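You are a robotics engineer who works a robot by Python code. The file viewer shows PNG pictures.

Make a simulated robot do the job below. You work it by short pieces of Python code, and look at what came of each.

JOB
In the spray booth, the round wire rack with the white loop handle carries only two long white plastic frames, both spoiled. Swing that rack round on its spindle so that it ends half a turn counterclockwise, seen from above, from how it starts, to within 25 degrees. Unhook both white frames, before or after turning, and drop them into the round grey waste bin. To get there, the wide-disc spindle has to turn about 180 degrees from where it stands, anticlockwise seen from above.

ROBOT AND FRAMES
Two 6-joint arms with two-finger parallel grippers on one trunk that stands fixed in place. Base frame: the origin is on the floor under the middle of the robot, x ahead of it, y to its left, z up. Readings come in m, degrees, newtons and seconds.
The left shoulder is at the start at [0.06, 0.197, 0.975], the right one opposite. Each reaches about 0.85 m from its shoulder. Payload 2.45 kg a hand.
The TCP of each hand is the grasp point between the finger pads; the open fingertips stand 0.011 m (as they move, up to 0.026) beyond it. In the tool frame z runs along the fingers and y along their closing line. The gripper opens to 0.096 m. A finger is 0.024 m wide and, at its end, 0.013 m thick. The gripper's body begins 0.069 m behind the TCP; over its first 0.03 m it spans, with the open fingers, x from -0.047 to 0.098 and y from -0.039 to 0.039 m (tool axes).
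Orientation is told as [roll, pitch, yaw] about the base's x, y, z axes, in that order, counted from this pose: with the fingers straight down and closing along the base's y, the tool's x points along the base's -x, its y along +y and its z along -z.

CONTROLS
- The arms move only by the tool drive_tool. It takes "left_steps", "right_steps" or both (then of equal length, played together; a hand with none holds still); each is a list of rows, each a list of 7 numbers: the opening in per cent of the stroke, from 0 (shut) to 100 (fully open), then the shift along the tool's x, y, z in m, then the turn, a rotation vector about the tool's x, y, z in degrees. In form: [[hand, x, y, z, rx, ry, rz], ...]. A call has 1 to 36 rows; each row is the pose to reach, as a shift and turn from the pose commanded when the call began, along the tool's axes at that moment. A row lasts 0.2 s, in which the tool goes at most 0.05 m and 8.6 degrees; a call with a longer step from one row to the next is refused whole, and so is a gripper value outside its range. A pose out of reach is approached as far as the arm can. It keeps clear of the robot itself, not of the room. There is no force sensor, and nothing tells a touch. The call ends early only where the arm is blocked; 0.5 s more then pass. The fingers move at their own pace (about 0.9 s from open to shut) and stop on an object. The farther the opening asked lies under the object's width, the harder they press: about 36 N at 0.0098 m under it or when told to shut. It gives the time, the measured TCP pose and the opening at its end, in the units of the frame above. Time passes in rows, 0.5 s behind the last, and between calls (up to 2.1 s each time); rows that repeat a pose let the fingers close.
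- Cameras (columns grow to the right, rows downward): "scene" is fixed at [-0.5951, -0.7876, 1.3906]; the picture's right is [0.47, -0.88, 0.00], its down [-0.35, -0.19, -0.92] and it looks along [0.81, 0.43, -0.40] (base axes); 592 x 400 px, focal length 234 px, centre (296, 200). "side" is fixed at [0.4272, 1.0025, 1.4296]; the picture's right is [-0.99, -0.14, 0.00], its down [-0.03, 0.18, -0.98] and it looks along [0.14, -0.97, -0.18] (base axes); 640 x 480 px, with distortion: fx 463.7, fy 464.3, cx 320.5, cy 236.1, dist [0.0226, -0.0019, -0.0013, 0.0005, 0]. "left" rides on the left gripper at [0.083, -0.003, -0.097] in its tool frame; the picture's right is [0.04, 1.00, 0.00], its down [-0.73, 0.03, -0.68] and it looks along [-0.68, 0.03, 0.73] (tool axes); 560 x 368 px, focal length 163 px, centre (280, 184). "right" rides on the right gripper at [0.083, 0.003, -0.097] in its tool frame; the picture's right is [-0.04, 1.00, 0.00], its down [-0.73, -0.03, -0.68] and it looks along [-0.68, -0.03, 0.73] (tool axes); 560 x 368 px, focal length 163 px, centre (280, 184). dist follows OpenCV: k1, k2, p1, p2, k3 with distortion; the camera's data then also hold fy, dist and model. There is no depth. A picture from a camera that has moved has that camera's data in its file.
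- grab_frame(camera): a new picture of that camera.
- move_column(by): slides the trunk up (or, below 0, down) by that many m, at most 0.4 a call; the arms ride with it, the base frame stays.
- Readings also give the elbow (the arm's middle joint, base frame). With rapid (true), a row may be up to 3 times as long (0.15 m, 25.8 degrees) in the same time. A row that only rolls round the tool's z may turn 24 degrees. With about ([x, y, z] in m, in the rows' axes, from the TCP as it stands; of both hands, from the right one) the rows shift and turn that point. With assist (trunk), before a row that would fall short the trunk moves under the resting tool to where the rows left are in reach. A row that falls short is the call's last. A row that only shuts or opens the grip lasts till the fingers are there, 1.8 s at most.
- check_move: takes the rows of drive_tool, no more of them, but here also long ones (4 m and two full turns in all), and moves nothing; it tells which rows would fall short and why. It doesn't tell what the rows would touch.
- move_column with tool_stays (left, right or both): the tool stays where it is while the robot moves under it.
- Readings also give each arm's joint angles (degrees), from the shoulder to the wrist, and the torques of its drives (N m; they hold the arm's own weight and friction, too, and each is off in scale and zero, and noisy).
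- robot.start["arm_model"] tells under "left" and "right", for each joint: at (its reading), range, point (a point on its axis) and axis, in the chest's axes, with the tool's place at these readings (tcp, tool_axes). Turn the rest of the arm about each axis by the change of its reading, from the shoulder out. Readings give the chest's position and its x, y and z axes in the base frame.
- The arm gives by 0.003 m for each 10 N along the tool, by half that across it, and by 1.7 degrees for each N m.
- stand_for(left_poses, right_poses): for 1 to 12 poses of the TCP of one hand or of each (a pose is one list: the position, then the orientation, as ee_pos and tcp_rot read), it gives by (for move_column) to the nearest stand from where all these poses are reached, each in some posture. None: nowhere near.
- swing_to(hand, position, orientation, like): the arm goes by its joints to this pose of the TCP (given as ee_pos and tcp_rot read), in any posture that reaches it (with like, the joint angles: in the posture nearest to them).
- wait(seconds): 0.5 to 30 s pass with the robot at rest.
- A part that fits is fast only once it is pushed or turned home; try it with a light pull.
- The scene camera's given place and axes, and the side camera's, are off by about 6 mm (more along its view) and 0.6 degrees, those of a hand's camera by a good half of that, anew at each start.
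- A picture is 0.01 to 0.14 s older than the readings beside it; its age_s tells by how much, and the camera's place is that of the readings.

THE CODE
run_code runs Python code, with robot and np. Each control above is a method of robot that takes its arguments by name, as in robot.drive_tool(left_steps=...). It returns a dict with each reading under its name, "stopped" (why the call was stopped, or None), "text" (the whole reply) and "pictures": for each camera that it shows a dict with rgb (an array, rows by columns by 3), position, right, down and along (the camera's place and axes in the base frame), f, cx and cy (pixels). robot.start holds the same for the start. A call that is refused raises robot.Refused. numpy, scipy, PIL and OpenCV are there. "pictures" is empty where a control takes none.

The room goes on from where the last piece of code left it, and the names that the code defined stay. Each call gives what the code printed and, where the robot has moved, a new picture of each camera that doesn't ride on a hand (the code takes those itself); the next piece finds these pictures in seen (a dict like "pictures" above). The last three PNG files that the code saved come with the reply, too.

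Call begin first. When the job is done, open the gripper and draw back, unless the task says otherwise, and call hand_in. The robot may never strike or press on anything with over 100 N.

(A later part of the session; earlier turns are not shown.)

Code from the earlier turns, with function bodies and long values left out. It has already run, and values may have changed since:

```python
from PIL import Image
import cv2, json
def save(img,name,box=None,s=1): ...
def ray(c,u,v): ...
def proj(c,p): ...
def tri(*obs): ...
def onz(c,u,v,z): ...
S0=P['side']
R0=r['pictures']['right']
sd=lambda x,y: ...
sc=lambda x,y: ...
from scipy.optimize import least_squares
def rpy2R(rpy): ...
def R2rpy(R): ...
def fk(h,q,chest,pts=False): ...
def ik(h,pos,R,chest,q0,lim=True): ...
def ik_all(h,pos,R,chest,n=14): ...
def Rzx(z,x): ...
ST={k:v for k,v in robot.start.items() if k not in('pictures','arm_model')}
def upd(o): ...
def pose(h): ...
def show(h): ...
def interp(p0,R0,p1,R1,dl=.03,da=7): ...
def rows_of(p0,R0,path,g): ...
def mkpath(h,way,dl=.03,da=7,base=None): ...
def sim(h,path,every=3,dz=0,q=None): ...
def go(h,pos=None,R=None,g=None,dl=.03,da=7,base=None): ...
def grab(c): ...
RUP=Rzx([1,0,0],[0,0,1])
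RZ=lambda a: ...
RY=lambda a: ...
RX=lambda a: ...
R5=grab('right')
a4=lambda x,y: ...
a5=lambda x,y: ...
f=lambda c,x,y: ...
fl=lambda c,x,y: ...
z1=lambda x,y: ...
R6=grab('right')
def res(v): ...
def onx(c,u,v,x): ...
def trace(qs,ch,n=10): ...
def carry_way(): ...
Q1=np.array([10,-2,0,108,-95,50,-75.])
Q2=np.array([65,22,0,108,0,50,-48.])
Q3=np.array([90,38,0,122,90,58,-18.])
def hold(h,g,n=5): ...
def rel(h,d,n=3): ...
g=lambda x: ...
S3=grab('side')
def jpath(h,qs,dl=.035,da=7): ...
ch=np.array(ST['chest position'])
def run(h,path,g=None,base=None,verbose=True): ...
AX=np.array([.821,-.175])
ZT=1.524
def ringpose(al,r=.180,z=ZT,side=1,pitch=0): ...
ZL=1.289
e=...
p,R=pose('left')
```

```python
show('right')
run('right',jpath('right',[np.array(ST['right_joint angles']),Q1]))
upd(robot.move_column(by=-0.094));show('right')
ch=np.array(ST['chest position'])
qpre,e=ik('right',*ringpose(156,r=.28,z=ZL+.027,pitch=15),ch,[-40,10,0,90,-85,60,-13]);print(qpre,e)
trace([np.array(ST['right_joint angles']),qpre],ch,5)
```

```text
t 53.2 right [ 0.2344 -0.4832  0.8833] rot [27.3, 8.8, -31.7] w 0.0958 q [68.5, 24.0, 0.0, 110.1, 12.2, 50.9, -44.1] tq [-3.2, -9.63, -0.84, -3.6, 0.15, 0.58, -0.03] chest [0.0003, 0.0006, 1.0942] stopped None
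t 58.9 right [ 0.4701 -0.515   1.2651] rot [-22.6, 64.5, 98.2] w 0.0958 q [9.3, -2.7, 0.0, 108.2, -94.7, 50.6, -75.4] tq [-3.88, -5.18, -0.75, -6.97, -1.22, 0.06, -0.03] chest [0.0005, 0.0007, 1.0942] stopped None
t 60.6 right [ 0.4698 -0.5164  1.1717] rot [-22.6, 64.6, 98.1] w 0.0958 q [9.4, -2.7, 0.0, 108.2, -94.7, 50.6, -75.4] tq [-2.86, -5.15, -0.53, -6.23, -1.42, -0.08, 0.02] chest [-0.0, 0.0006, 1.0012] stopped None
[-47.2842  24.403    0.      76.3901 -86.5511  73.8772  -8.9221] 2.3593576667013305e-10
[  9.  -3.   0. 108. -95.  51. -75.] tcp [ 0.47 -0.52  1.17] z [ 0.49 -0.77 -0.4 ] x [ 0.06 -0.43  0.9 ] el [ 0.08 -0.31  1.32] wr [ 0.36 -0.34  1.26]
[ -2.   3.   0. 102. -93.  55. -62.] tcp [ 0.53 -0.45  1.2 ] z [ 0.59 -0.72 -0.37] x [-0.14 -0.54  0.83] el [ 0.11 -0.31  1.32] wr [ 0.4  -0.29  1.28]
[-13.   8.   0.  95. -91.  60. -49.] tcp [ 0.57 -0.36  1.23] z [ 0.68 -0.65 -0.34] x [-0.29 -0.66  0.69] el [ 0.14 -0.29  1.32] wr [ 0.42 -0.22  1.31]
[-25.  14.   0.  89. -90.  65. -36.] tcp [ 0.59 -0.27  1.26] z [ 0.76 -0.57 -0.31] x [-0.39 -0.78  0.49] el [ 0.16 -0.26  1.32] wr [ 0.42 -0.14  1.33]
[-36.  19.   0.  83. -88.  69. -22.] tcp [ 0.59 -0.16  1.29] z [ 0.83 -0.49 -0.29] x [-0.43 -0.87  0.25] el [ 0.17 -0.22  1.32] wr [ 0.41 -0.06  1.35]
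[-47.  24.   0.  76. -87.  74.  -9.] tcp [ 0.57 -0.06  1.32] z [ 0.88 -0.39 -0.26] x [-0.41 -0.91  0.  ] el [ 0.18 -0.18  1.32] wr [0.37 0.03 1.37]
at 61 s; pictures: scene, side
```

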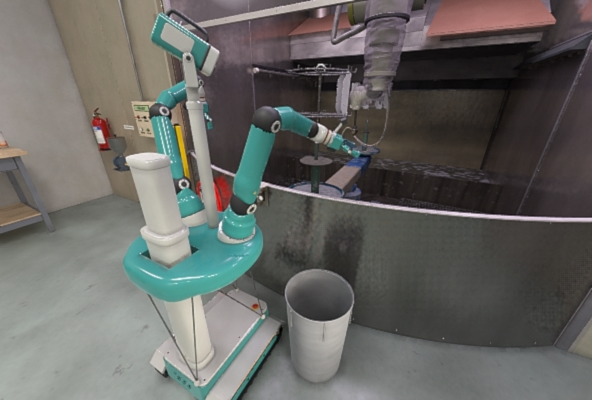

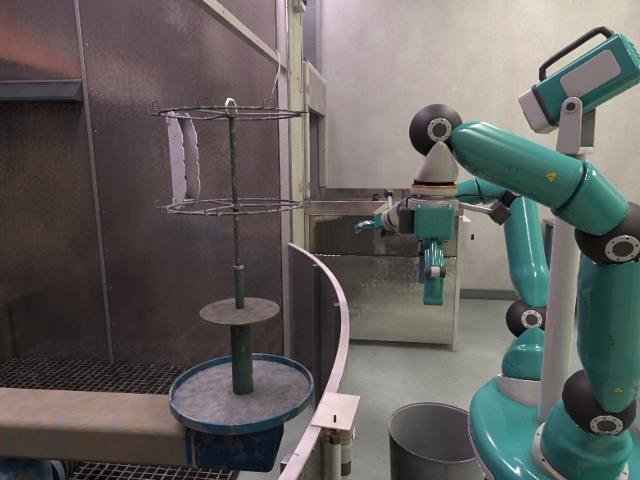

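```python
qw,e=ik('right',*ringpose(176,r=.33,z=ZL+.04,pitch=15),ch,[-30,-10,0,110,-80,45,-20]);print(qw,e)
run('right',jpath('right',[np.array(ST['right_joint angles']),qw]))
run('right',mkpath('right',[ringpose(165,r=.30,z=ZL+.032,pitch=15),ringpose(154,r=.26,z=ZL+.021,pitch=15)]))
def rackmodel(th,cen=AX,RR=.175):
    L=[]
    def pt(a,r,z,t=0):
        a=np.radians(a+th);return [cen[0]+r*np.cos(a)-t*np.sin(a),cen[1]+r*np.sin(a)+t*np.cos(a),z]
    for z in(ZL,ZT):
        L.append([pt(a,RR,z) for a in range(0,361,10)])
        for k in range(3): L.append([pt(194+120*k,0,z),pt(194+120*k,RR,z)])
        for k in range(9):
            a=174+40*k
            L.append([pt(a,RR,z,-.014),pt(a,.205,z,-.014),pt(a,.205,z+.021,-.014),pt(a,.205,z+.021,.014),pt(a,.205,z,.014),pt(a,RR,z,.014)])
    return [np.array(x) for x in L]
def overlay(c,lines,name,box=None,s=3,col=(255,255,0)):
    im=np.asarray(c['rgb']).astype(np.uint8);box=box or (0,0,im.shape[1],im.shape[0])
    im=cv2.resize(im[box[1]:box[3],box[0]:box[2]],None,fx=s,fy=s,interpolation=cv2.INTER_CUBIC)
    for l_ in lines:
        if ((l_-c['position'])@c['along']).min()<.02: continue
        uv=(np.atleast_2d(proj(c,l_))-box[:2])*s
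        cv2.polylines(im,[uv.round().astype(np.int32)],False,col,1,cv2.LINE_AA)
    if name: Image.fromarray(im).save(name)
    return im
R15=grab('right');overlay(R15,rackmodel(0),'a.png',s=2.5)
overlay(R5,rackmodel(0,[.819,-.173]),'b.png',(160,80,420,280),s=5)
```

```text
[-40.5689  -5.9066   0.     102.3742 -78.7398  49.1874 -22.9835] 3.599126531832254e-14
t 63.4 right [ 0.4921 -0.152   1.3294] rot [-74.7, -0.3, 85.8] w 0.0958 q [-41.1, -5.5, 0.0, 101.4, -78.1, 50.0, -23.3] tq [-2.42, -1.94, -0.72, -6.47, -1.2, -0.72, -0.05] chest [0.0002, 0.0007, 1.0011] stopped None
t 65.1 right [ 0.5867 -0.0598  1.3093] rot [-75.1, 0.3, 64.2] w 0.0958 q [-45.8, 28.6, 0.0, 70.9, -86.9, 74.2, -9.9] tq [-5.07, -7.18, -0.68, -6.4, -1.52, -0.34, -0.06] chest [-0.0002, 0.0003, 1.0011] stopped None
at 65 s; pictures: scene, side, a.png, b.png
```

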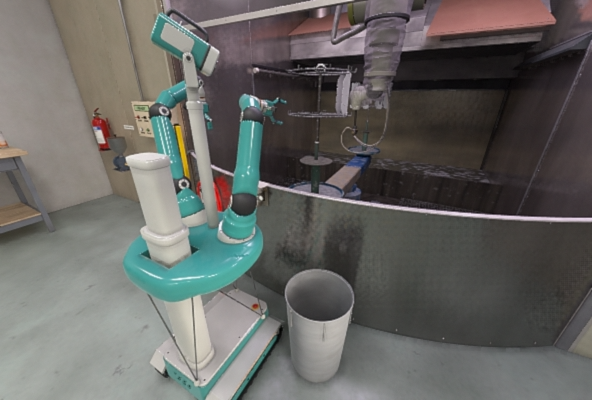

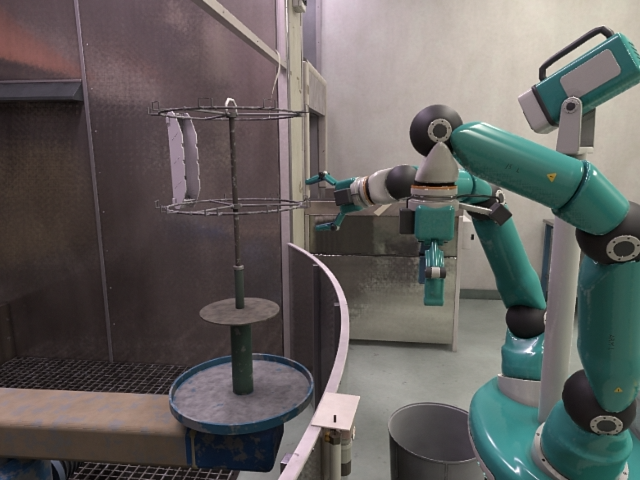

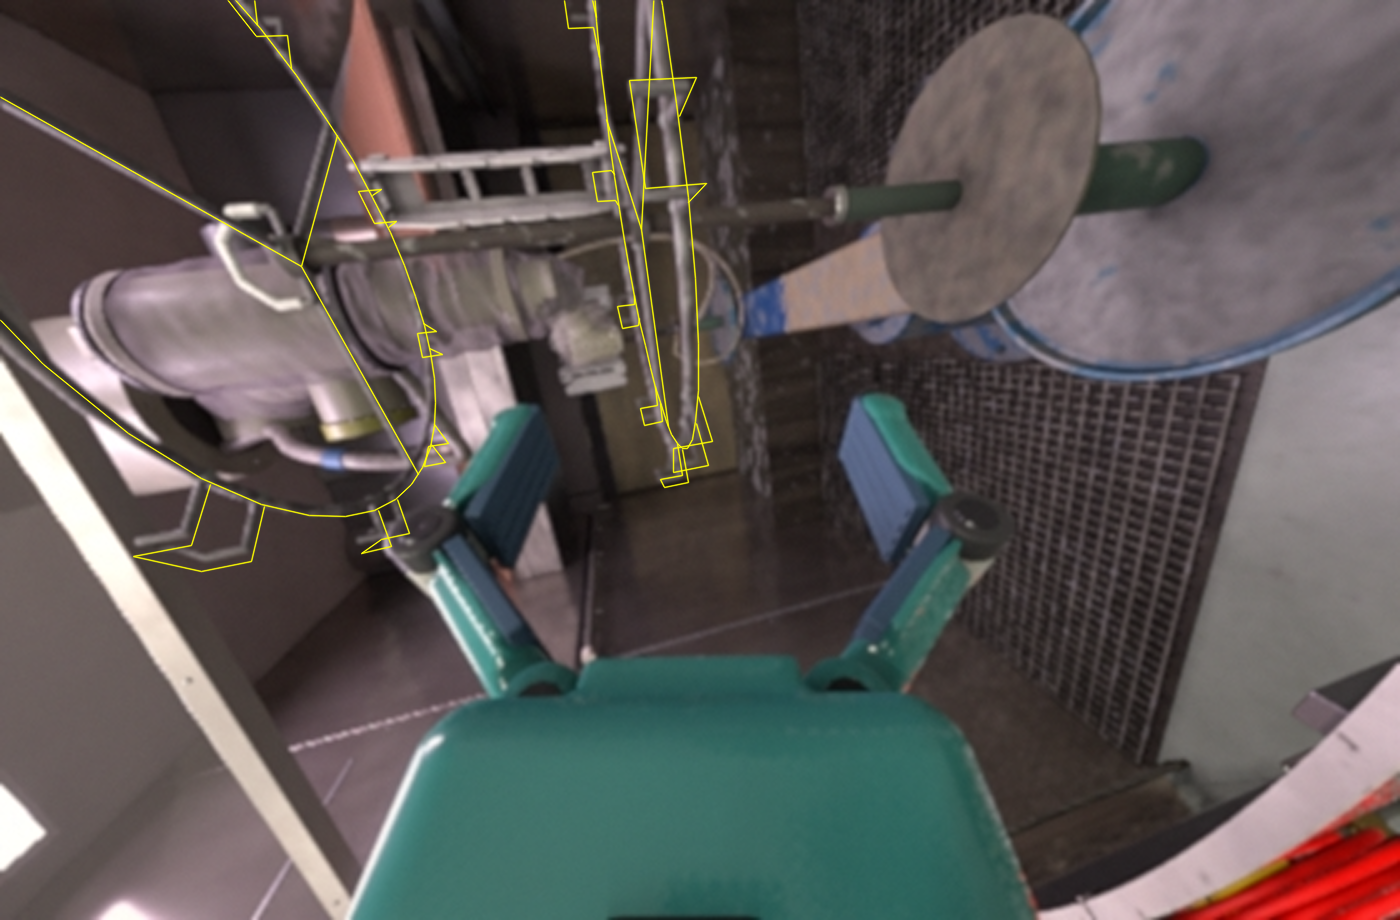

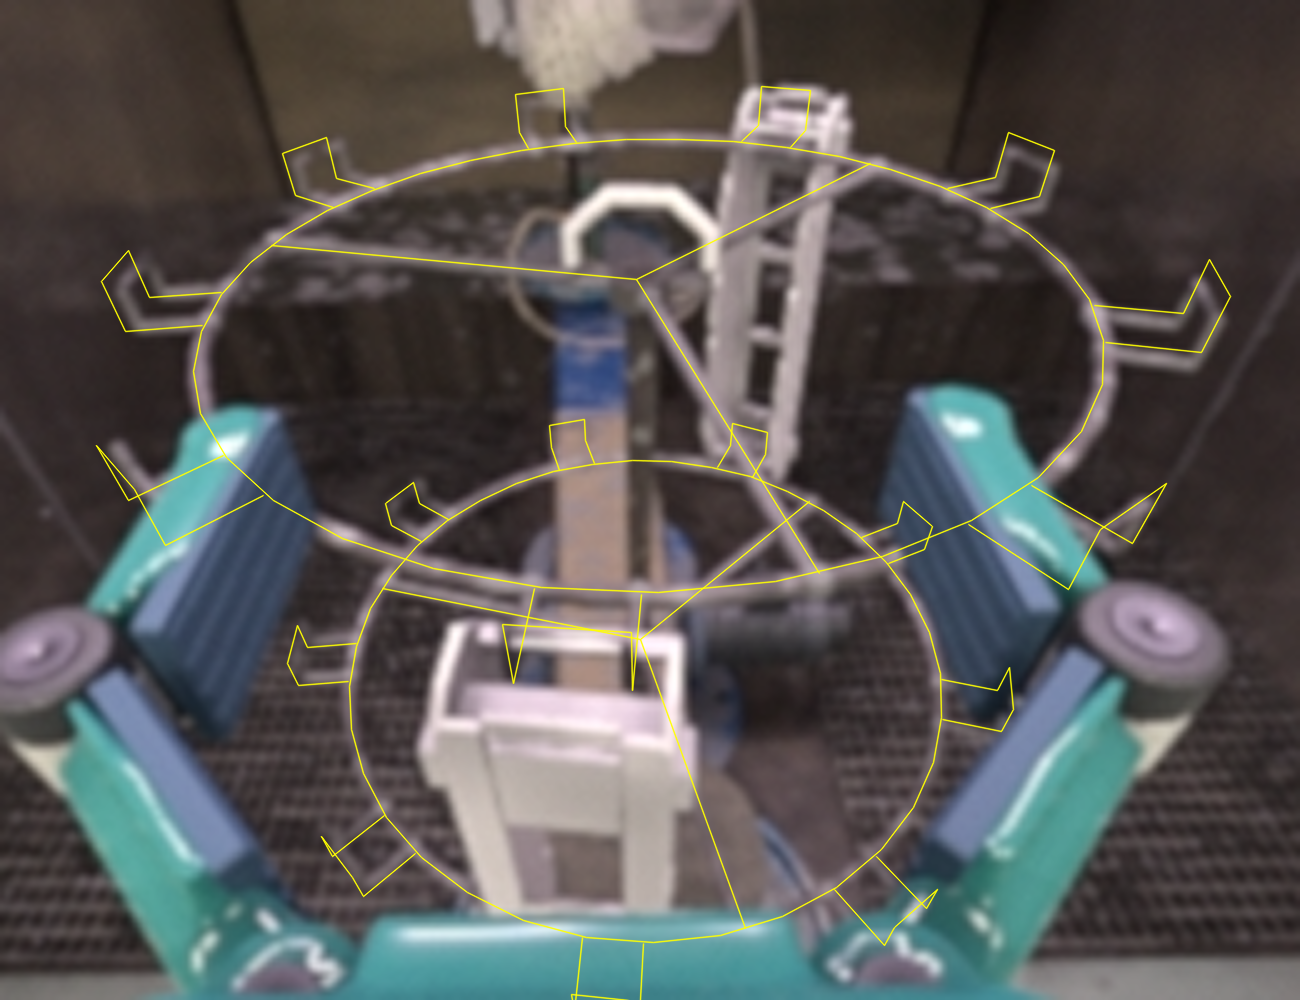

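```python
ZL=1.294
def gp(al,back=0,r=.180,dz=0):
    p,R=ringpose(al,r=r,z=ZL+.001+dz,pitch=15);return p-R[:,2]*back,R
run('right',mkpath('right',[gp(154,.04),gp(154)],dl=.015),g=45)
R16=grab('right');overlay(R16,rackmodel(0),'a.png',s=2.5);save(R16['rgb'],'b.png',(200,80,360,260),6)
```

```text
t 66.8 right [ 0.6603 -0.0964  1.2945] rot [-75.2, -0.1, 63.9] w 0.0426 q [-36.6, 34.9, 0.0, 60.5, -86.5, 65.4, -14.4] tq [-6.85, -9.51, -0.73, -6.14, -1.7, -0.52, -0.01] chest [0.0002, 0.0006, 1.0011] stopped None
at 67 s; pictures: scene, side, a.png, b.png
```

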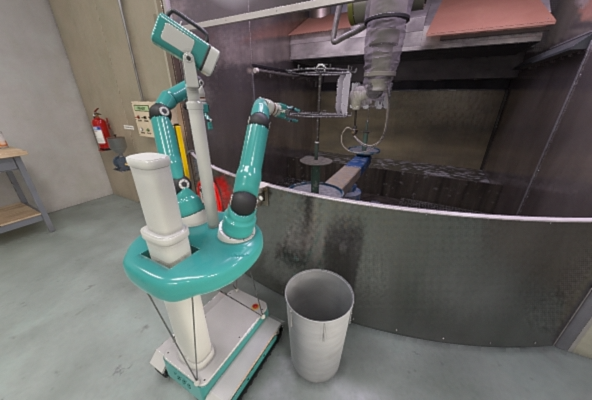

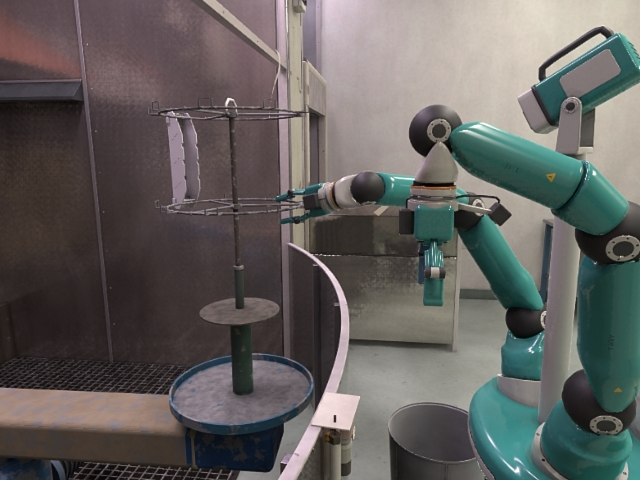

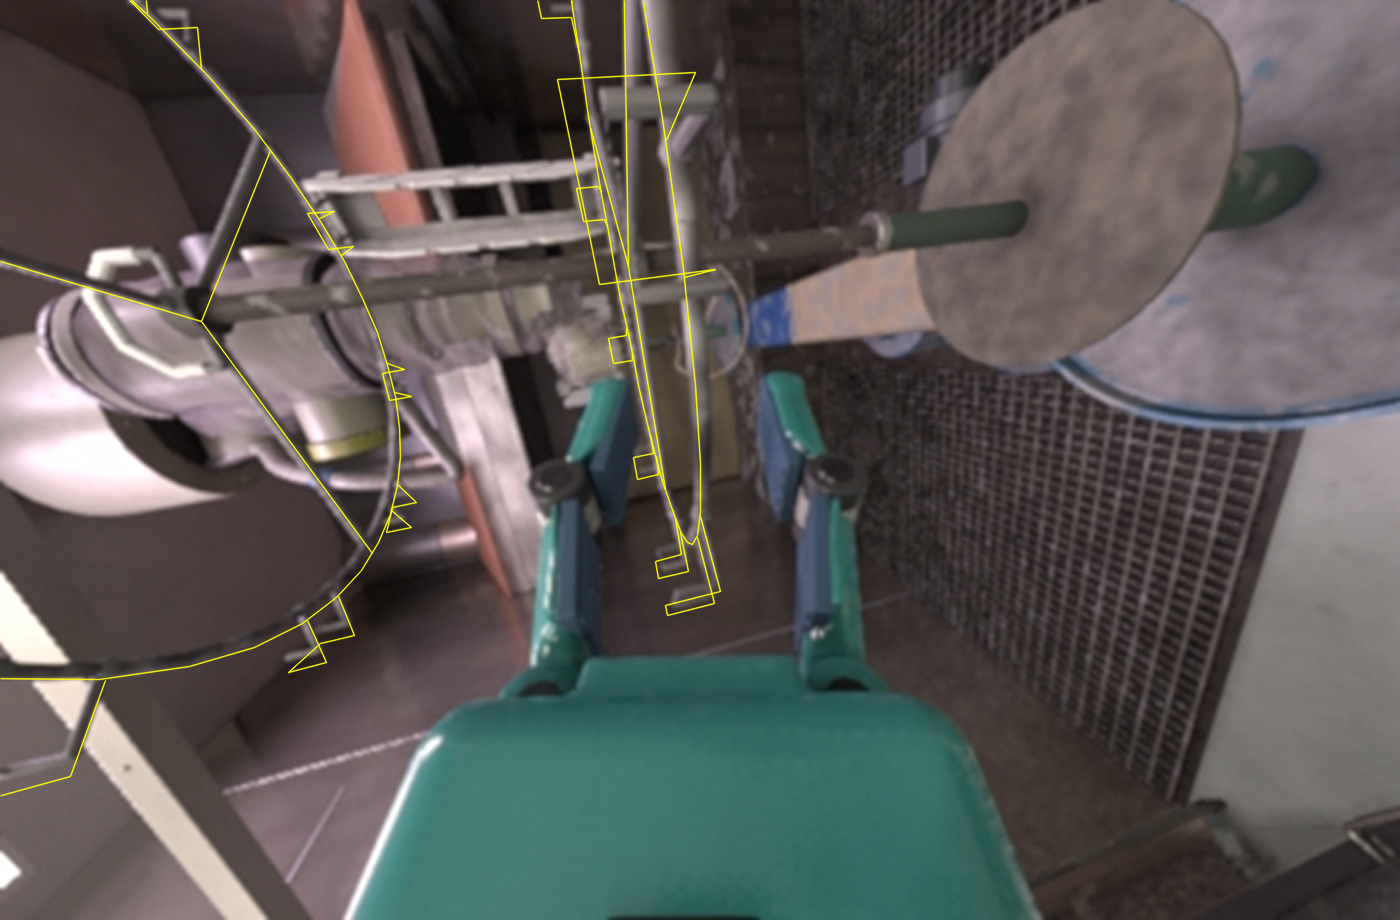

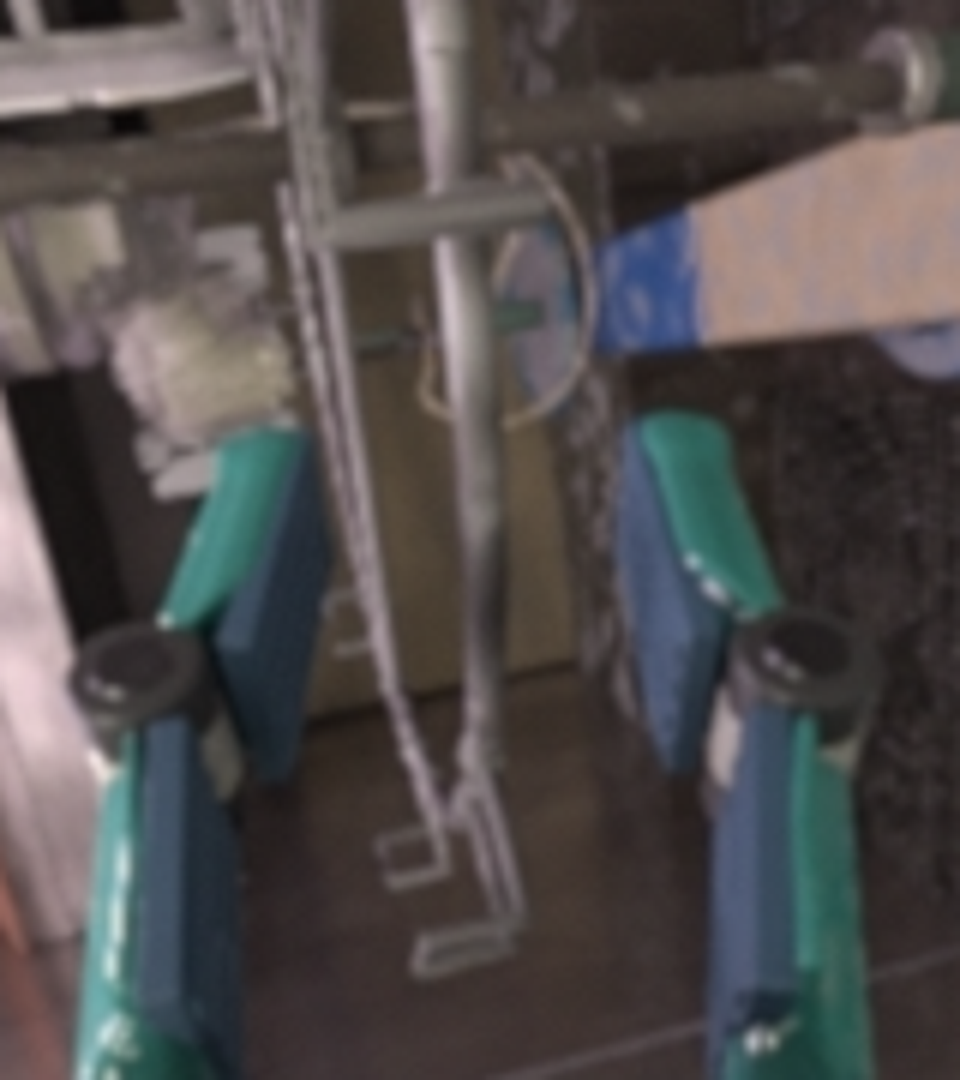

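```python
hold('right',15,2);hold('right',2,4)
def arc(a0,a1,step=2.5):
    n=int(np.ceil(abs(a1-a0)/step));return [gp(a) for a in np.linspace(a0,a1,n+1)[1:]]
run('right',arc(154,169,1.5),base=gp(154))
def polar(c,z,r0,r1,cen):
    A,Rr=np.meshgrid(np.radians(np.arange(0,360,1.)),np.linspace(r0,r1,24))
    pts=np.stack([cen[0]+Rr*np.cos(A),cen[1]+Rr*np.sin(A),np.full(A.shape,z)],-1).reshape(-1,3)
    uv=proj(c,pts).reshape(A.shape+(2,)).astype(np.float32)
    return cv2.remap(np.asarray(c['rgb']).astype(np.float32),uv[...,0]-.5,uv[...,1]-.5,cv2.INTER_LINEAR)
def topview(c,z,r,cen,n=400):
    X,Y=np.meshgrid(np.linspace(r,-r,n),np.linspace(r,-r,n),indexing='ij')
    uv=proj(c,np.stack([cen[0]+X,cen[1]+Y,np.full(X.shape,z)],-1).reshape(-1,3)).reshape(n,n,2).astype(np.float32)
    return cv2.remap(np.asarray(c['rgb']).astype(np.uint8),uv[...,0]-.5,uv[...,1]-.5,cv2.INTER_CUBIC)
cS=onz(S0,239.5,311,.999)[:2];cW=onz(S0,243,389,.751)[:2];print(cS,cW)
S5=grab('side')
save(np.vstack([np.hstack([topview(c,.999,.12,cS),topview(c,.751,.23,cW)]) for c in(S0,S5)]).astype(float).clip(0,170)*1.5,'a.png',s=1.4)
overlay(S5,rackmodel(15,[.821,-.181]),'b.png',(140,85,340,235),5)
```

```text
t 67.7 right [ 0.6607 -0.0963  1.2949] rot [-75.2, -0.1, 63.9] w 0.0147 q [-36.6, 35.0, 0.0, 60.3, -86.4, 65.4, -14.6] tq [-6.37, -9.29, -0.94, -6.29, -1.55, -0.43, -0.01] chest [0.0003, 0.0006, 1.0011] stopped None
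t 69.1 right [ 0.6623 -0.0975  1.2944] rot [-75.2, -0.2, 64.0] w 0.0061 q [-36.5, 34.9, 0.0, 60.5, -86.5, 65.2, -14.4] tq [-7.35, -9.8, -0.68, -6.64, -1.7, -0.37, -0.05] chest [0.0002, 0.0001, 1.0009] stopped None
t 71.5 right [ 0.6479 -0.1406  1.2941] rot [-75.1, -0.4, 79.1] w 0.0058 q [-29.3, 19.4, 0.0, 79.1, -84.1, 43.9, -17.8] tq [-5.02, -7.93, -0.6, -7.1, -1.47, -0.4, 0.02] chest [0.0001, 0.0001, 1.0009] stopped None
[ 0.8118 -0.1556] [ 0.8203 -0.19  ]
at 72 s; pictures: scene, side, a.png, b.png
```

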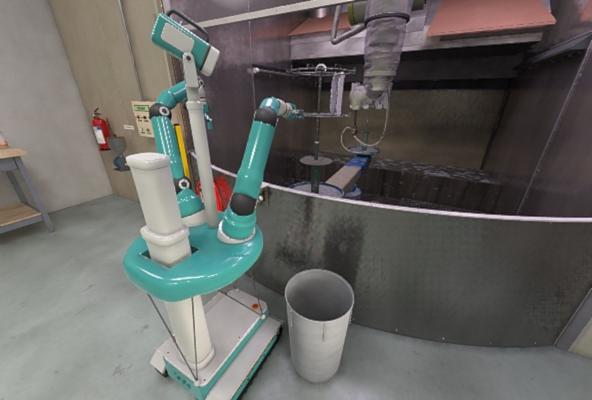

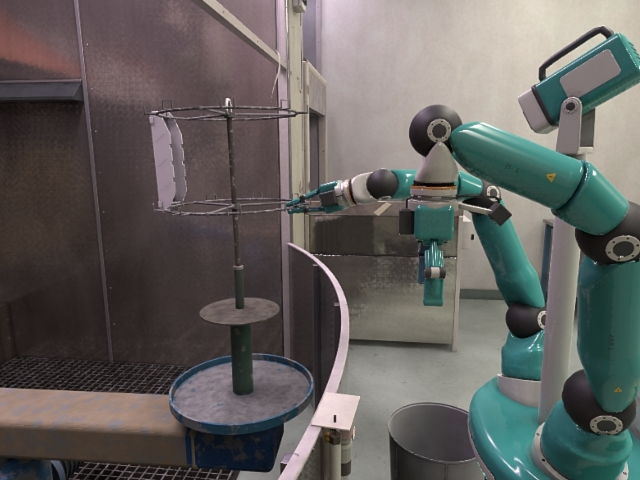

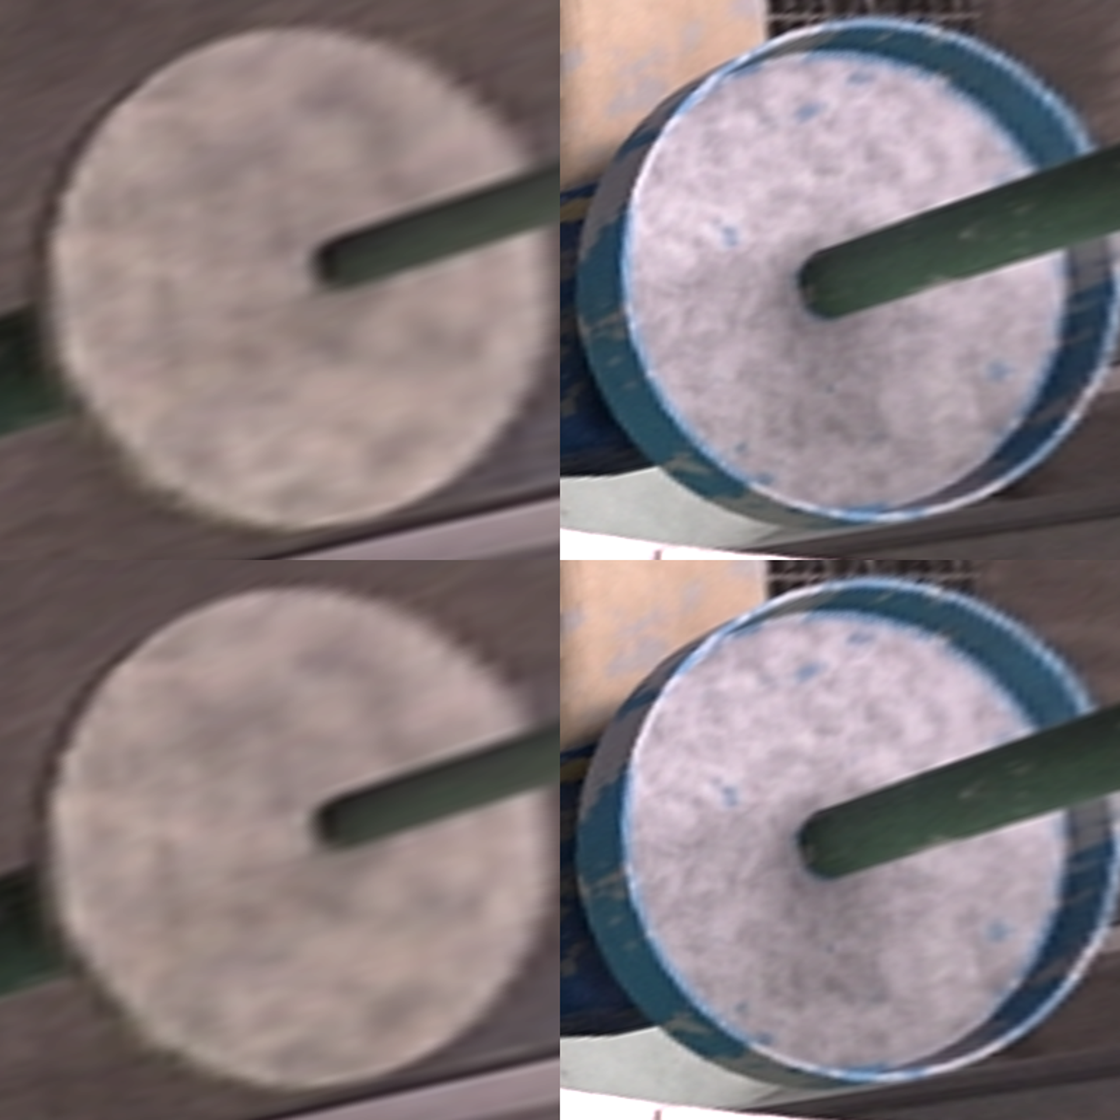

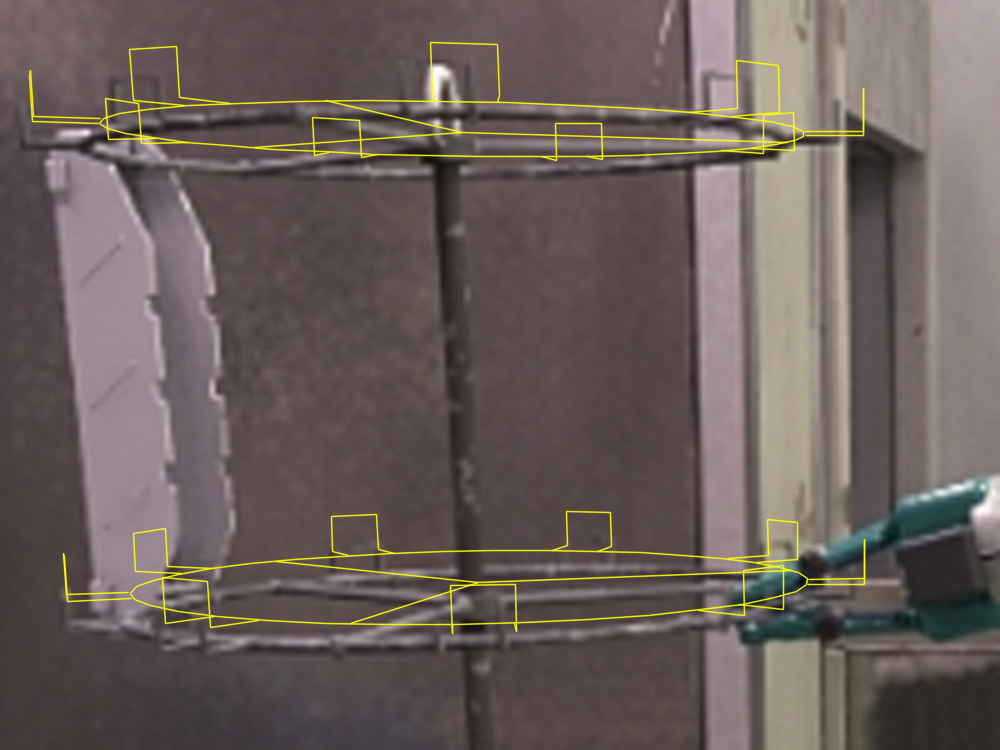

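```python
cS=onz(S0,239.5,311,.999)[:2]+np.array([0,-.008])
from scipy.ndimage import gaussian_filter
def discang(c0,c1,z,r0,r1,cen,cen1=None,mask=None):
    a=polar(c0,z,r0,r1,cen).mean(2);b=polar(c1,z,r0,r1,cen if cen1 is None else cen1).mean(2)
    m=np.ones(360) if mask is None else mask
    def hp(x):
        M=np.broadcast_to(m,x.shape).astype(float)
        lo=gaussian_filter(x*M,(6,20),mode=('nearest','wrap'))/(gaussian_filter(M,(6,20),mode=('nearest','wrap'))+1e-6)
        return gaussian_filter((x-lo)*M,(.7,1.5),mode=('nearest','wrap'))
    a,b=hp(a),hp(b);sc_=[]
    for k in range(360):
        ar=np.roll(a,k,1);mm=np.roll(m,k)*m
        sc_.append((ar*b*mm).sum()/np.sqrt((ar*ar*mm).sum()*(b*b*mm).sum()))
    sc_=np.array(sc_);k=sc_.argmax()
    far=[i for i in range(360) if min(abs(i-k),360-abs(i-k))>15]
    return int(k),round(float(sc_[k]),2),'next',far[int(sc_[far].argmax())],round(float(sc_[far].max()),2)
mS=np.ones(360);mS[255:325]=0
print('small',discang(S0,S5,.999,.04,.092,cS,mask=mS),'wide',discang(S0,S5,.751,.08,.16,cW,mask=mS))
R17=grab('right')
save(np.hstack([np.asarray(c['rgb'])[235:400,195:285] for c in (S0,S5)]).astype(float).clip(0,150)*1.7,'a.png',s=6)
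save(np.vstack([np.asarray(c['rgb'])[0:160,310:550] for c in (R16,R17)]),'b.png',s=4)
```

```text
small (0, 0.95, 'next', 79, 0.26) wide (0, 0.98, 'next', 180, 0.22)
at 72 s; pictures: a.png, b.png
```

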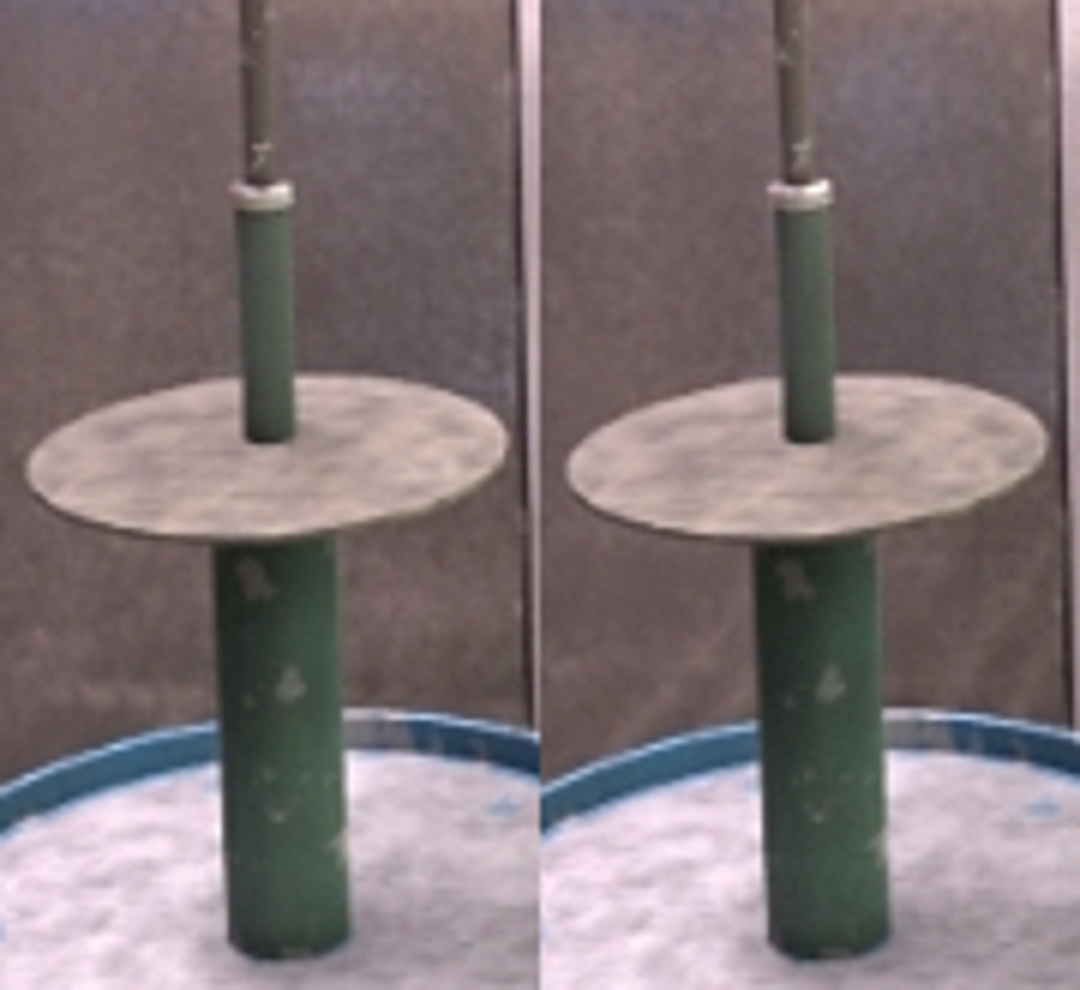

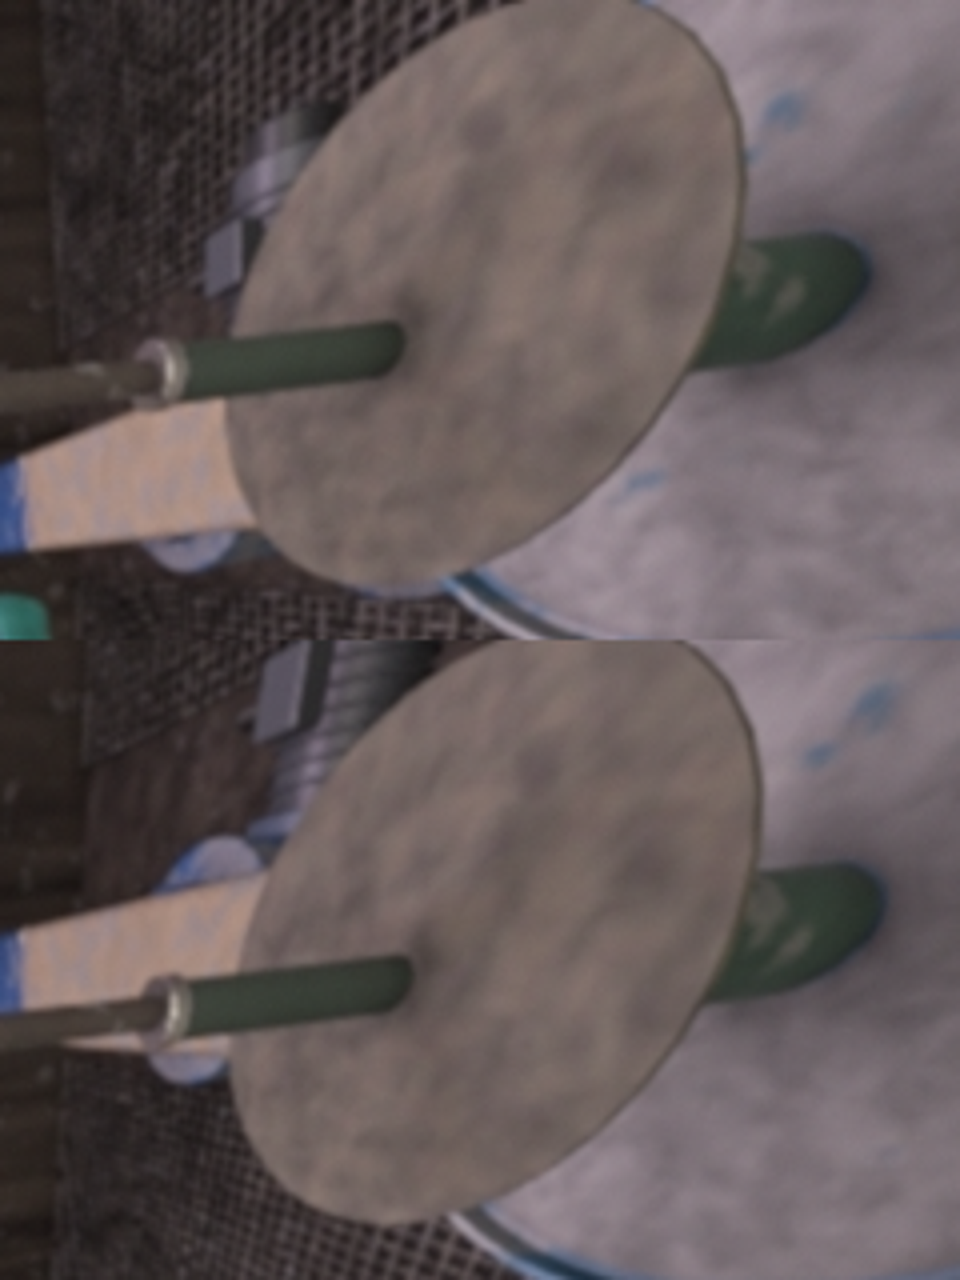

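```python
run('right',arc(169,154,1.5),base=gp(169))
hold('right',50,4)
run('right',mkpath('right',[gp(154,.08)],dl=.015))
run('right',mkpath('right',[ringpose(165,r=.30,z=ZL+.032,pitch=15),ringpose(176,r=.34,z=ZL+.03,pitch=15)]))
S6=grab('side');R18=grab('right')
print('small',discang(S0,S6,.999,.04,.092,cS,mask=mS))
save(np.vstack([np.asarray(S3['rgb'])[85:235,140:340],np.asarray(S6['rgb'])[85:235,140:340]]),'a.png',s=4)
# disc outline fit from hand pictures
obs=[(R16,310+x/4,y/4) for x,y in [(226,400),(300,160),(420,45),(745,180),(700,355),(560,515),(390,590),(260,525),(700,35)]]
obs+=[(R17,310+x/4,(y-640)/4) for x,y in [(230,1060),(300,800),(400,690),(762,800),(712,990),(560,1160),(385,1222),(260,1160)]]
obs+=[(R6,230+x/8,110+y/8) for x,y in [(188,810),(430,1005),(675,810),(260,950),(600,950)]]
obs+=[(R0,x/1.5,(y-552)/1.5) for x,y in [(387,893),(484,893),(435,866),(410,914),(460,914)]]
s=least_squares(lambda v:[np.linalg.norm(onz(c,u,w,v[2])[:2]-v[:2])-v[3] for c,u,w in obs],[.82,-.175,1.,.105]);print(s.x,s.fun)
for cz in (1.0,1.1):
  for al in (140,150,170,210):
    print(cz,al,[q.round(0) for q in ik_all('right',*ringpose(al,r=.095,z=1.0),np.array([0,0,cz]),8)])
```

```text
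t 73.8 right [ 0.6636 -0.0962  1.2938] rot [-75.0, 0.1, 63.9] w 0.0062 q [-36.6, 35.2, 0.0, 59.8, -86.2, 65.6, -15.1] tq [-8.91, -10.34, -0.74, -7.24, -2.27, -0.64, 0.02] chest [0.0007, 0.0003, 1.0009] stopped None
t 75.2 right [ 0.6627 -0.0969  1.2952] rot [-75.1, 0.0, 63.9] w 0.0476 q [-36.7, 35.2, 0.0, 59.8, -86.3, 65.7, -15.0] tq [-6.39, -9.32, -0.79, -6.25, -1.61, -0.45, -0.01] chest [-0.0001, 0.0002, 1.0009] stopped None
t 76.9 right [ 0.5894 -0.06    1.3159] rot [-75.1, 0.0, 63.9] w 0.0476 q [-45.7, 28.8, 0.0, 69.2, -86.6, 74.4, -11.1] tq [-4.99, -7.46, -0.55, -6.14, -1.7, -0.32, -0.03] chest [-0.0001, 0.0003, 1.0009] stopped None
t 78.5 right [ 0.4784 -0.1527  1.3246] rot [-75.3, -0.1, 86.0] w 0.0476 q [-42.3, -8.0, 0.0, 105.0, -79.7, 50.6, -21.4] tq [-3.21, -0.98, -0.74, -7.03, -1.25, -0.5, -0.07] chest [-0.0003, 0.0003, 1.0009] stopped None
small (0, 0.97, 'next', 139, 0.22)
[ 0.826  -0.1753  0.9963  0.1118] [-0.0018  0.0046  0.0001  0.0004  0.0015 -0.0009  0.0014 -0.001   0.0001  0.0004  0.0036  0.0007  0.0001  0.0017  0.0011  0.0011  0.0032  0.0005
  0.0008 -0.0038  0.0014 -0.001   0.0011 -0.0035 -0.0051 -0.0039 -0.003 ]
1.0 140 [array([ -22.,   69.,    0.,   63., -120.,   78.,   33.]), array([ -22.,   69.,    0.,   63.,   60.,  -78., -147.])]
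1.0 150 [array([ -19.,   60.,    0.,   81., -131.,   73.,   43.]), array([ -19.,   60.,    0.,   81.,   49.,  -73., -137.])]
1.0 170 [array([  -9.,   49.,    0.,  100., -159.,   63.,   59.]), array([  -9.,   49.,    0.,  100.,   21.,  -63., -121.])]
1.0 210 [array([ 15.,  46.,   0.,  85., -63., -49., -65.]), array([ 15.,  46.,   0.,  85., 117.,  49., 115.])]
1.1 140 [array([ -19.,   80.,    0.,   59., -124.,   80.,   41.]), array([ -19.,   80.,    0.,   59.,   56.,  -80., -139.])]
1.1 150 [array([ -15.,   72.,    0.,   77., -136.,   78.,   51.]), array([ -15.,   72.,    0.,   77.,   44.,  -78., -129.])]
1.1 170 [array([  -5.,   61.,    0.,   96.,   15.,  -72., -115.])]
1.1 210 [array([ 18.,  58.,   0.,  82., -61., -56., -73.]), array([ 18.,  58.,   0.,  82., 119.,  56., 107.])]
at 78 s; pictures: scene, side, a.png
```

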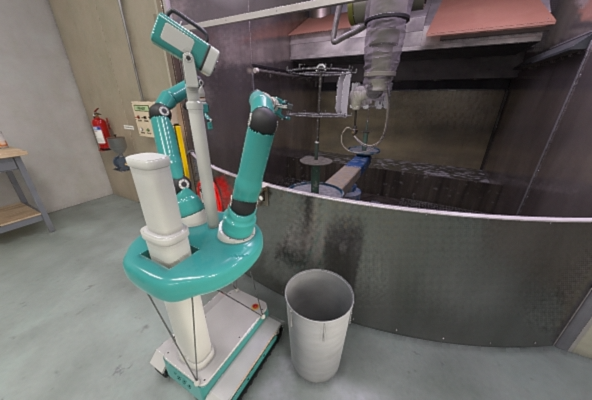

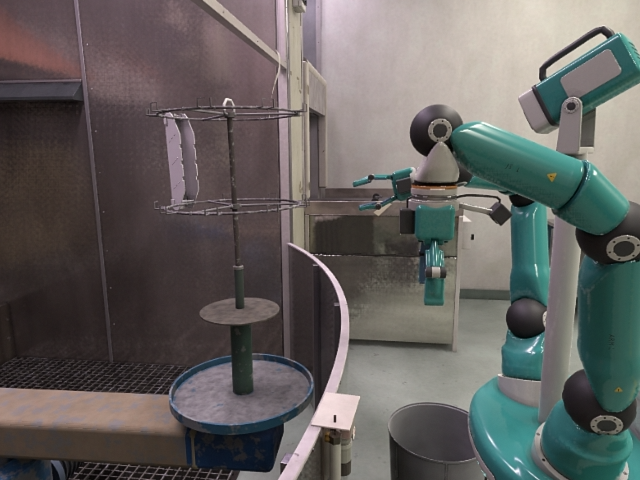

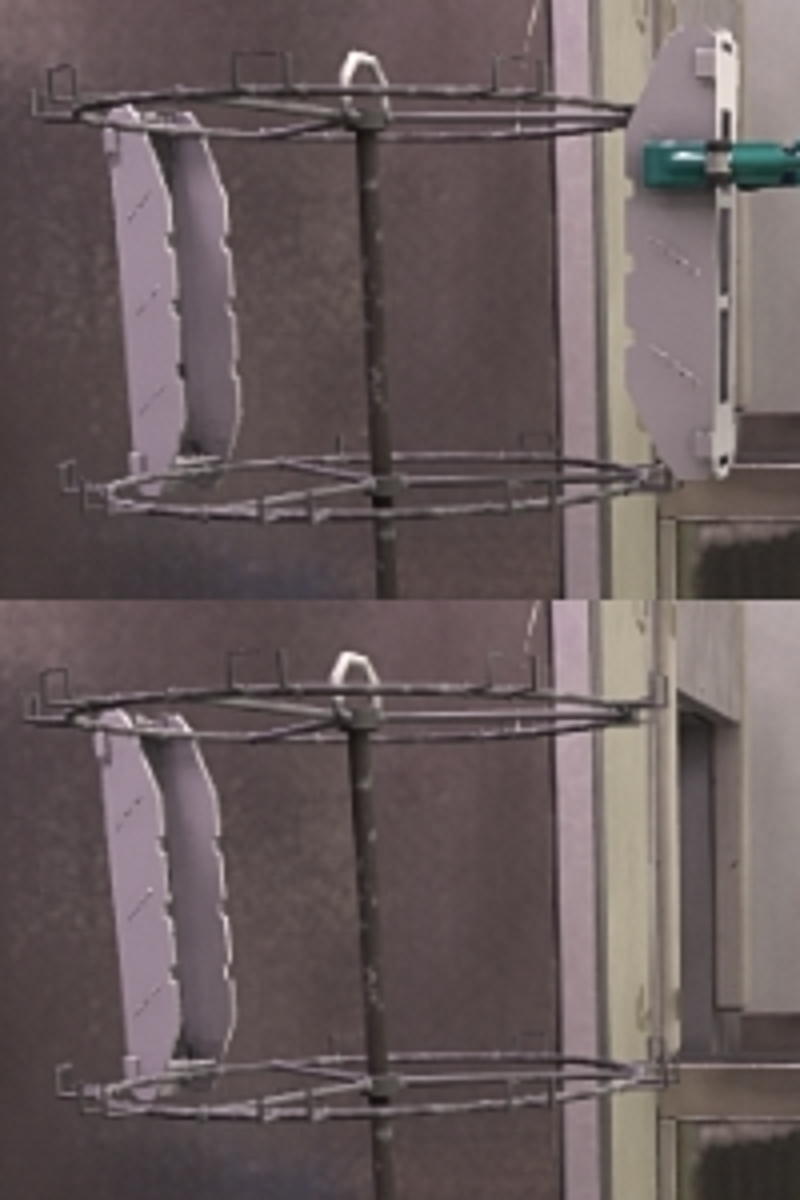

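```python
ch=np.array(ST['chest position'])
AX=np.array([.822,-.175]);ZD=.999
F1=np.array([-10,0,0,130,0,25,-90.]);F2=np.array([-10,0,0,130,0,-25,-90.])
qd,e=ik('right',*ringpose(170,r=.22,z=ZD+.04),ch,[-12,30,0,120,20,-63,-121]);print(qd,e)
trace([np.array(ST['right_joint angles']),F1,F2,qd],ch,4)
```

```text
[ -17.753    33.9771    0.      126.7341   27.9875  -76.2457 -118.7232] 8.582480483302741e-14
[-42.  -8.   0. 105. -80.  51. -21.] tcp [ 0.48 -0.15  1.33] z [ 0.97 -0.07 -0.25] x [-0.07 -1.   -0.  ] el [ 0.05 -0.32  1.32] wr [ 0.26 -0.14  1.38]
[-34.  -6.   0. 111. -60.  44. -39.] tcp [ 0.48 -0.14  1.21] z [ 0.83  0.03 -0.55] x [ 0.07 -1.    0.05] el [ 0.06 -0.31  1.32] wr [ 0.29 -0.15  1.34]
[-26.  -4.   0. 118. -40.  38. -56.] tcp [ 0.46 -0.13  1.12] z [ 0.66  0.15 -0.74] x [ 0.19 -0.98 -0.03] el [ 0.07 -0.31  1.32] wr [ 0.32 -0.17  1.29]
[-18.  -2.   0. 124. -20.  31. -73.] tcp [ 0.44 -0.13  1.05] z [ 0.5   0.27 -0.82] x [ 0.23 -0.96 -0.18] el [ 0.08 -0.31  1.32] wr [ 0.33 -0.19  1.24]
[-10.   0.   0. 130.   0.  25. -90.] tcp [ 0.42 -0.13  1.  ] z [ 0.42  0.38 -0.83] x [ 0.17 -0.93 -0.34] el [ 0.09 -0.31  1.32] wr [ 0.33 -0.21  1.19]
[-10.   0.   0. 130.   0.  25. -90.] tcp [ 0.42 -0.13  1.  ] z [ 0.42  0.38 -0.83] x [ 0.17 -0.93 -0.34] el [ 0.09 -0.31  1.32] wr [ 0.33 -0.21  1.19]
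[-10.   0.   0. 130.   0.  12. -90.] tcp [ 0.46 -0.13  1.03] z [ 0.6   0.37 -0.71] x [ 0.17 -0.93 -0.34] el [ 0.09 -0.31  1.32] wr [ 0.33 -0.21  1.19]
[-10.   0.   0. 130.   0.   0. -90.] tcp [ 0.5  -0.14  1.06] z [ 0.75  0.35 -0.56] x [ 0.17 -0.93 -0.34] el [ 0.09 -0.31  1.32] wr [ 0.33 -0.21  1.19]
[-10.   0.   0. 130.   0. -12. -90.] tcp [ 0.53 -0.15  1.1 ] z [ 0.87  0.3  -0.38] x [ 0.17 -0.93 -0.34] el [ 0.09 -0.31  1.32] wr [ 0.33 -0.21  1.19]
[-10.   0.   0. 130.   0. -25. -90.] tcp [ 0.54 -0.16  1.15] z [ 0.95  0.25 -0.18] x [ 0.17 -0.93 -0.34] el [ 0.09 -0.31  1.32] wr [ 0.33 -0.21  1.19]
[-10.   0.   0. 130.   0. -25. -90.] tcp [ 0.54 -0.16  1.15] z [ 0.95  0.25 -0.18] x [ 0.17 -0.93 -0.34] el [ 0.09 -0.31  1.32] wr [ 0.33 -0.21  1.19]
[-12.   8.   0. 129.   7. -38. -97.] tcp [ 0.57 -0.15  1.13] z [ 0.98  0.18 -0.12] x [ 0.14 -0.94 -0.3 ] el [ 0.14 -0.29  1.31] wr [ 0.36 -0.19  1.15]
[ -14.   17.    0.  128.   14.  -51. -104.] tcp [ 0.59 -0.14  1.1 ] z [ 0.99  0.08 -0.07] x [ 0.06 -0.97 -0.24] el [ 0.19 -0.27  1.3 ] wr [ 0.37 -0.16  1.12]
[ -16.   25.    0.  128.   21.  -63. -112.] tcp [ 0.6  -0.14  1.07] z [ 1.   -0.04 -0.04] x [-0.04 -0.99 -0.14] el [ 0.23 -0.25  1.29] wr [ 0.38 -0.13  1.08]
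[ -18.   34.    0.  127.   28.  -76. -119.] tcp [ 0.61 -0.14  1.04] z [ 0.98 -0.17 -0.  ] x [-0.17 -0.98  0.  ] el [ 0.27 -0.22  1.27] wr [ 0.39 -0.1   1.04]
at 78 s; pictures: none, as the robot has not moved
```

```python
run('right',jpath('right',[np.array(ST['right_joint angles']),F1]))
def swing(h,q):
    p,R=fk(h,q,np.array(ST['chest position']))
    o=upd(robot.swing_to(hand=h,position=p.tolist(),orientation=R2rpy(R).tolist(),like=[float(x) for x in q]));show(h)
swing('right',F2)
```

```text
t 80.9 right [ 0.4233 -0.1295  1.0048] rot [-28.5, -20.0, 100.7] w 0.0476 q [-9.8, -0.3, 0.0, 129.8, 0.9, 25.7, -90.9] tq [-3.76, -4.33, -0.69, -6.34, 0.07, -0.61, 0.03] chest [-0.0002, 0.0001, 1.0009] stopped None
t 82.7 right [ 0.5423 -0.1586  1.1463] rot [-78.5, -19.8, 100.8] w 0.0476 q [-10.1, -0.5, 0.0, 129.9, 0.0, -24.2, -90.1] tq [-4.11, -4.39, -0.78, -6.33, -0.24, -1.45, -0.06] chest [-0.0002, 0.0002, 1.0009] stopped None
at 83 s; pictures: scene, side
```

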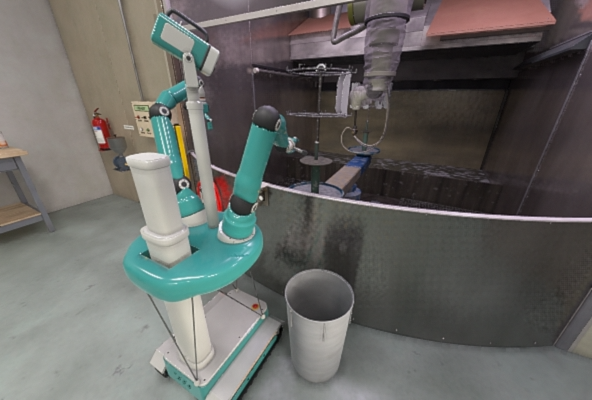

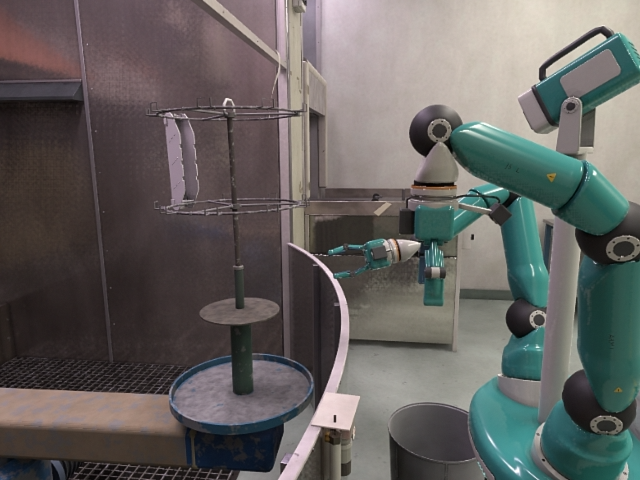

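```python
run('right',jpath('right',[np.array(ST['right_joint angles']),qd]))
def dp(al,r=.100,dz=0): return ringpose(al,r=r,z=ZD+dz)
run('right',mkpath('right',[dp(160,.18,.02),dp(150,.15,0)],dl=.02,da=5))
R19=grab('right')
circ=lambda r,z,cen:np.array([[cen[0]+r*np.cos(a),cen[1]+r*np.sin(a),z] for a in np.linspace(0,2*np.pi,60)])
overlay(R19,[circ(.108,ZD,AX),np.array([[*AX,.75],[*AX,1.3]])],'a.png',s=2.5)
S7=grab('side');save(S7['rgb'],'b.png',(180,230,440,440),4)
```

```text
t 84.2 right [ 0.6079 -0.139   1.0381] rot [-90.0, 0.0, 79.7] w 0.0476 q [-17.8, 33.7, 0.0, 126.5, 28.4, -76.1, -119.1] tq [-5.63, -8.52, -0.64, -4.34, -1.01, -1.36, 0.02] chest [-0.0002, 0.0003, 1.0009] stopped None
t 85.9 right [ 0.6897 -0.0983  1.0003] rot [-89.8, 0.0, 59.7] w 0.0476 q [-24.3, 57.1, 0.0, 91.3, 52.9, -80.5, -132.6] tq [-7.47, -12.49, -0.59, -5.16, -1.36, -1.08, -0.03] chest [-0.0001, 0.0003, 1.0009] stopped None
at 86 s; pictures: scene, side, a.png, b.png
```

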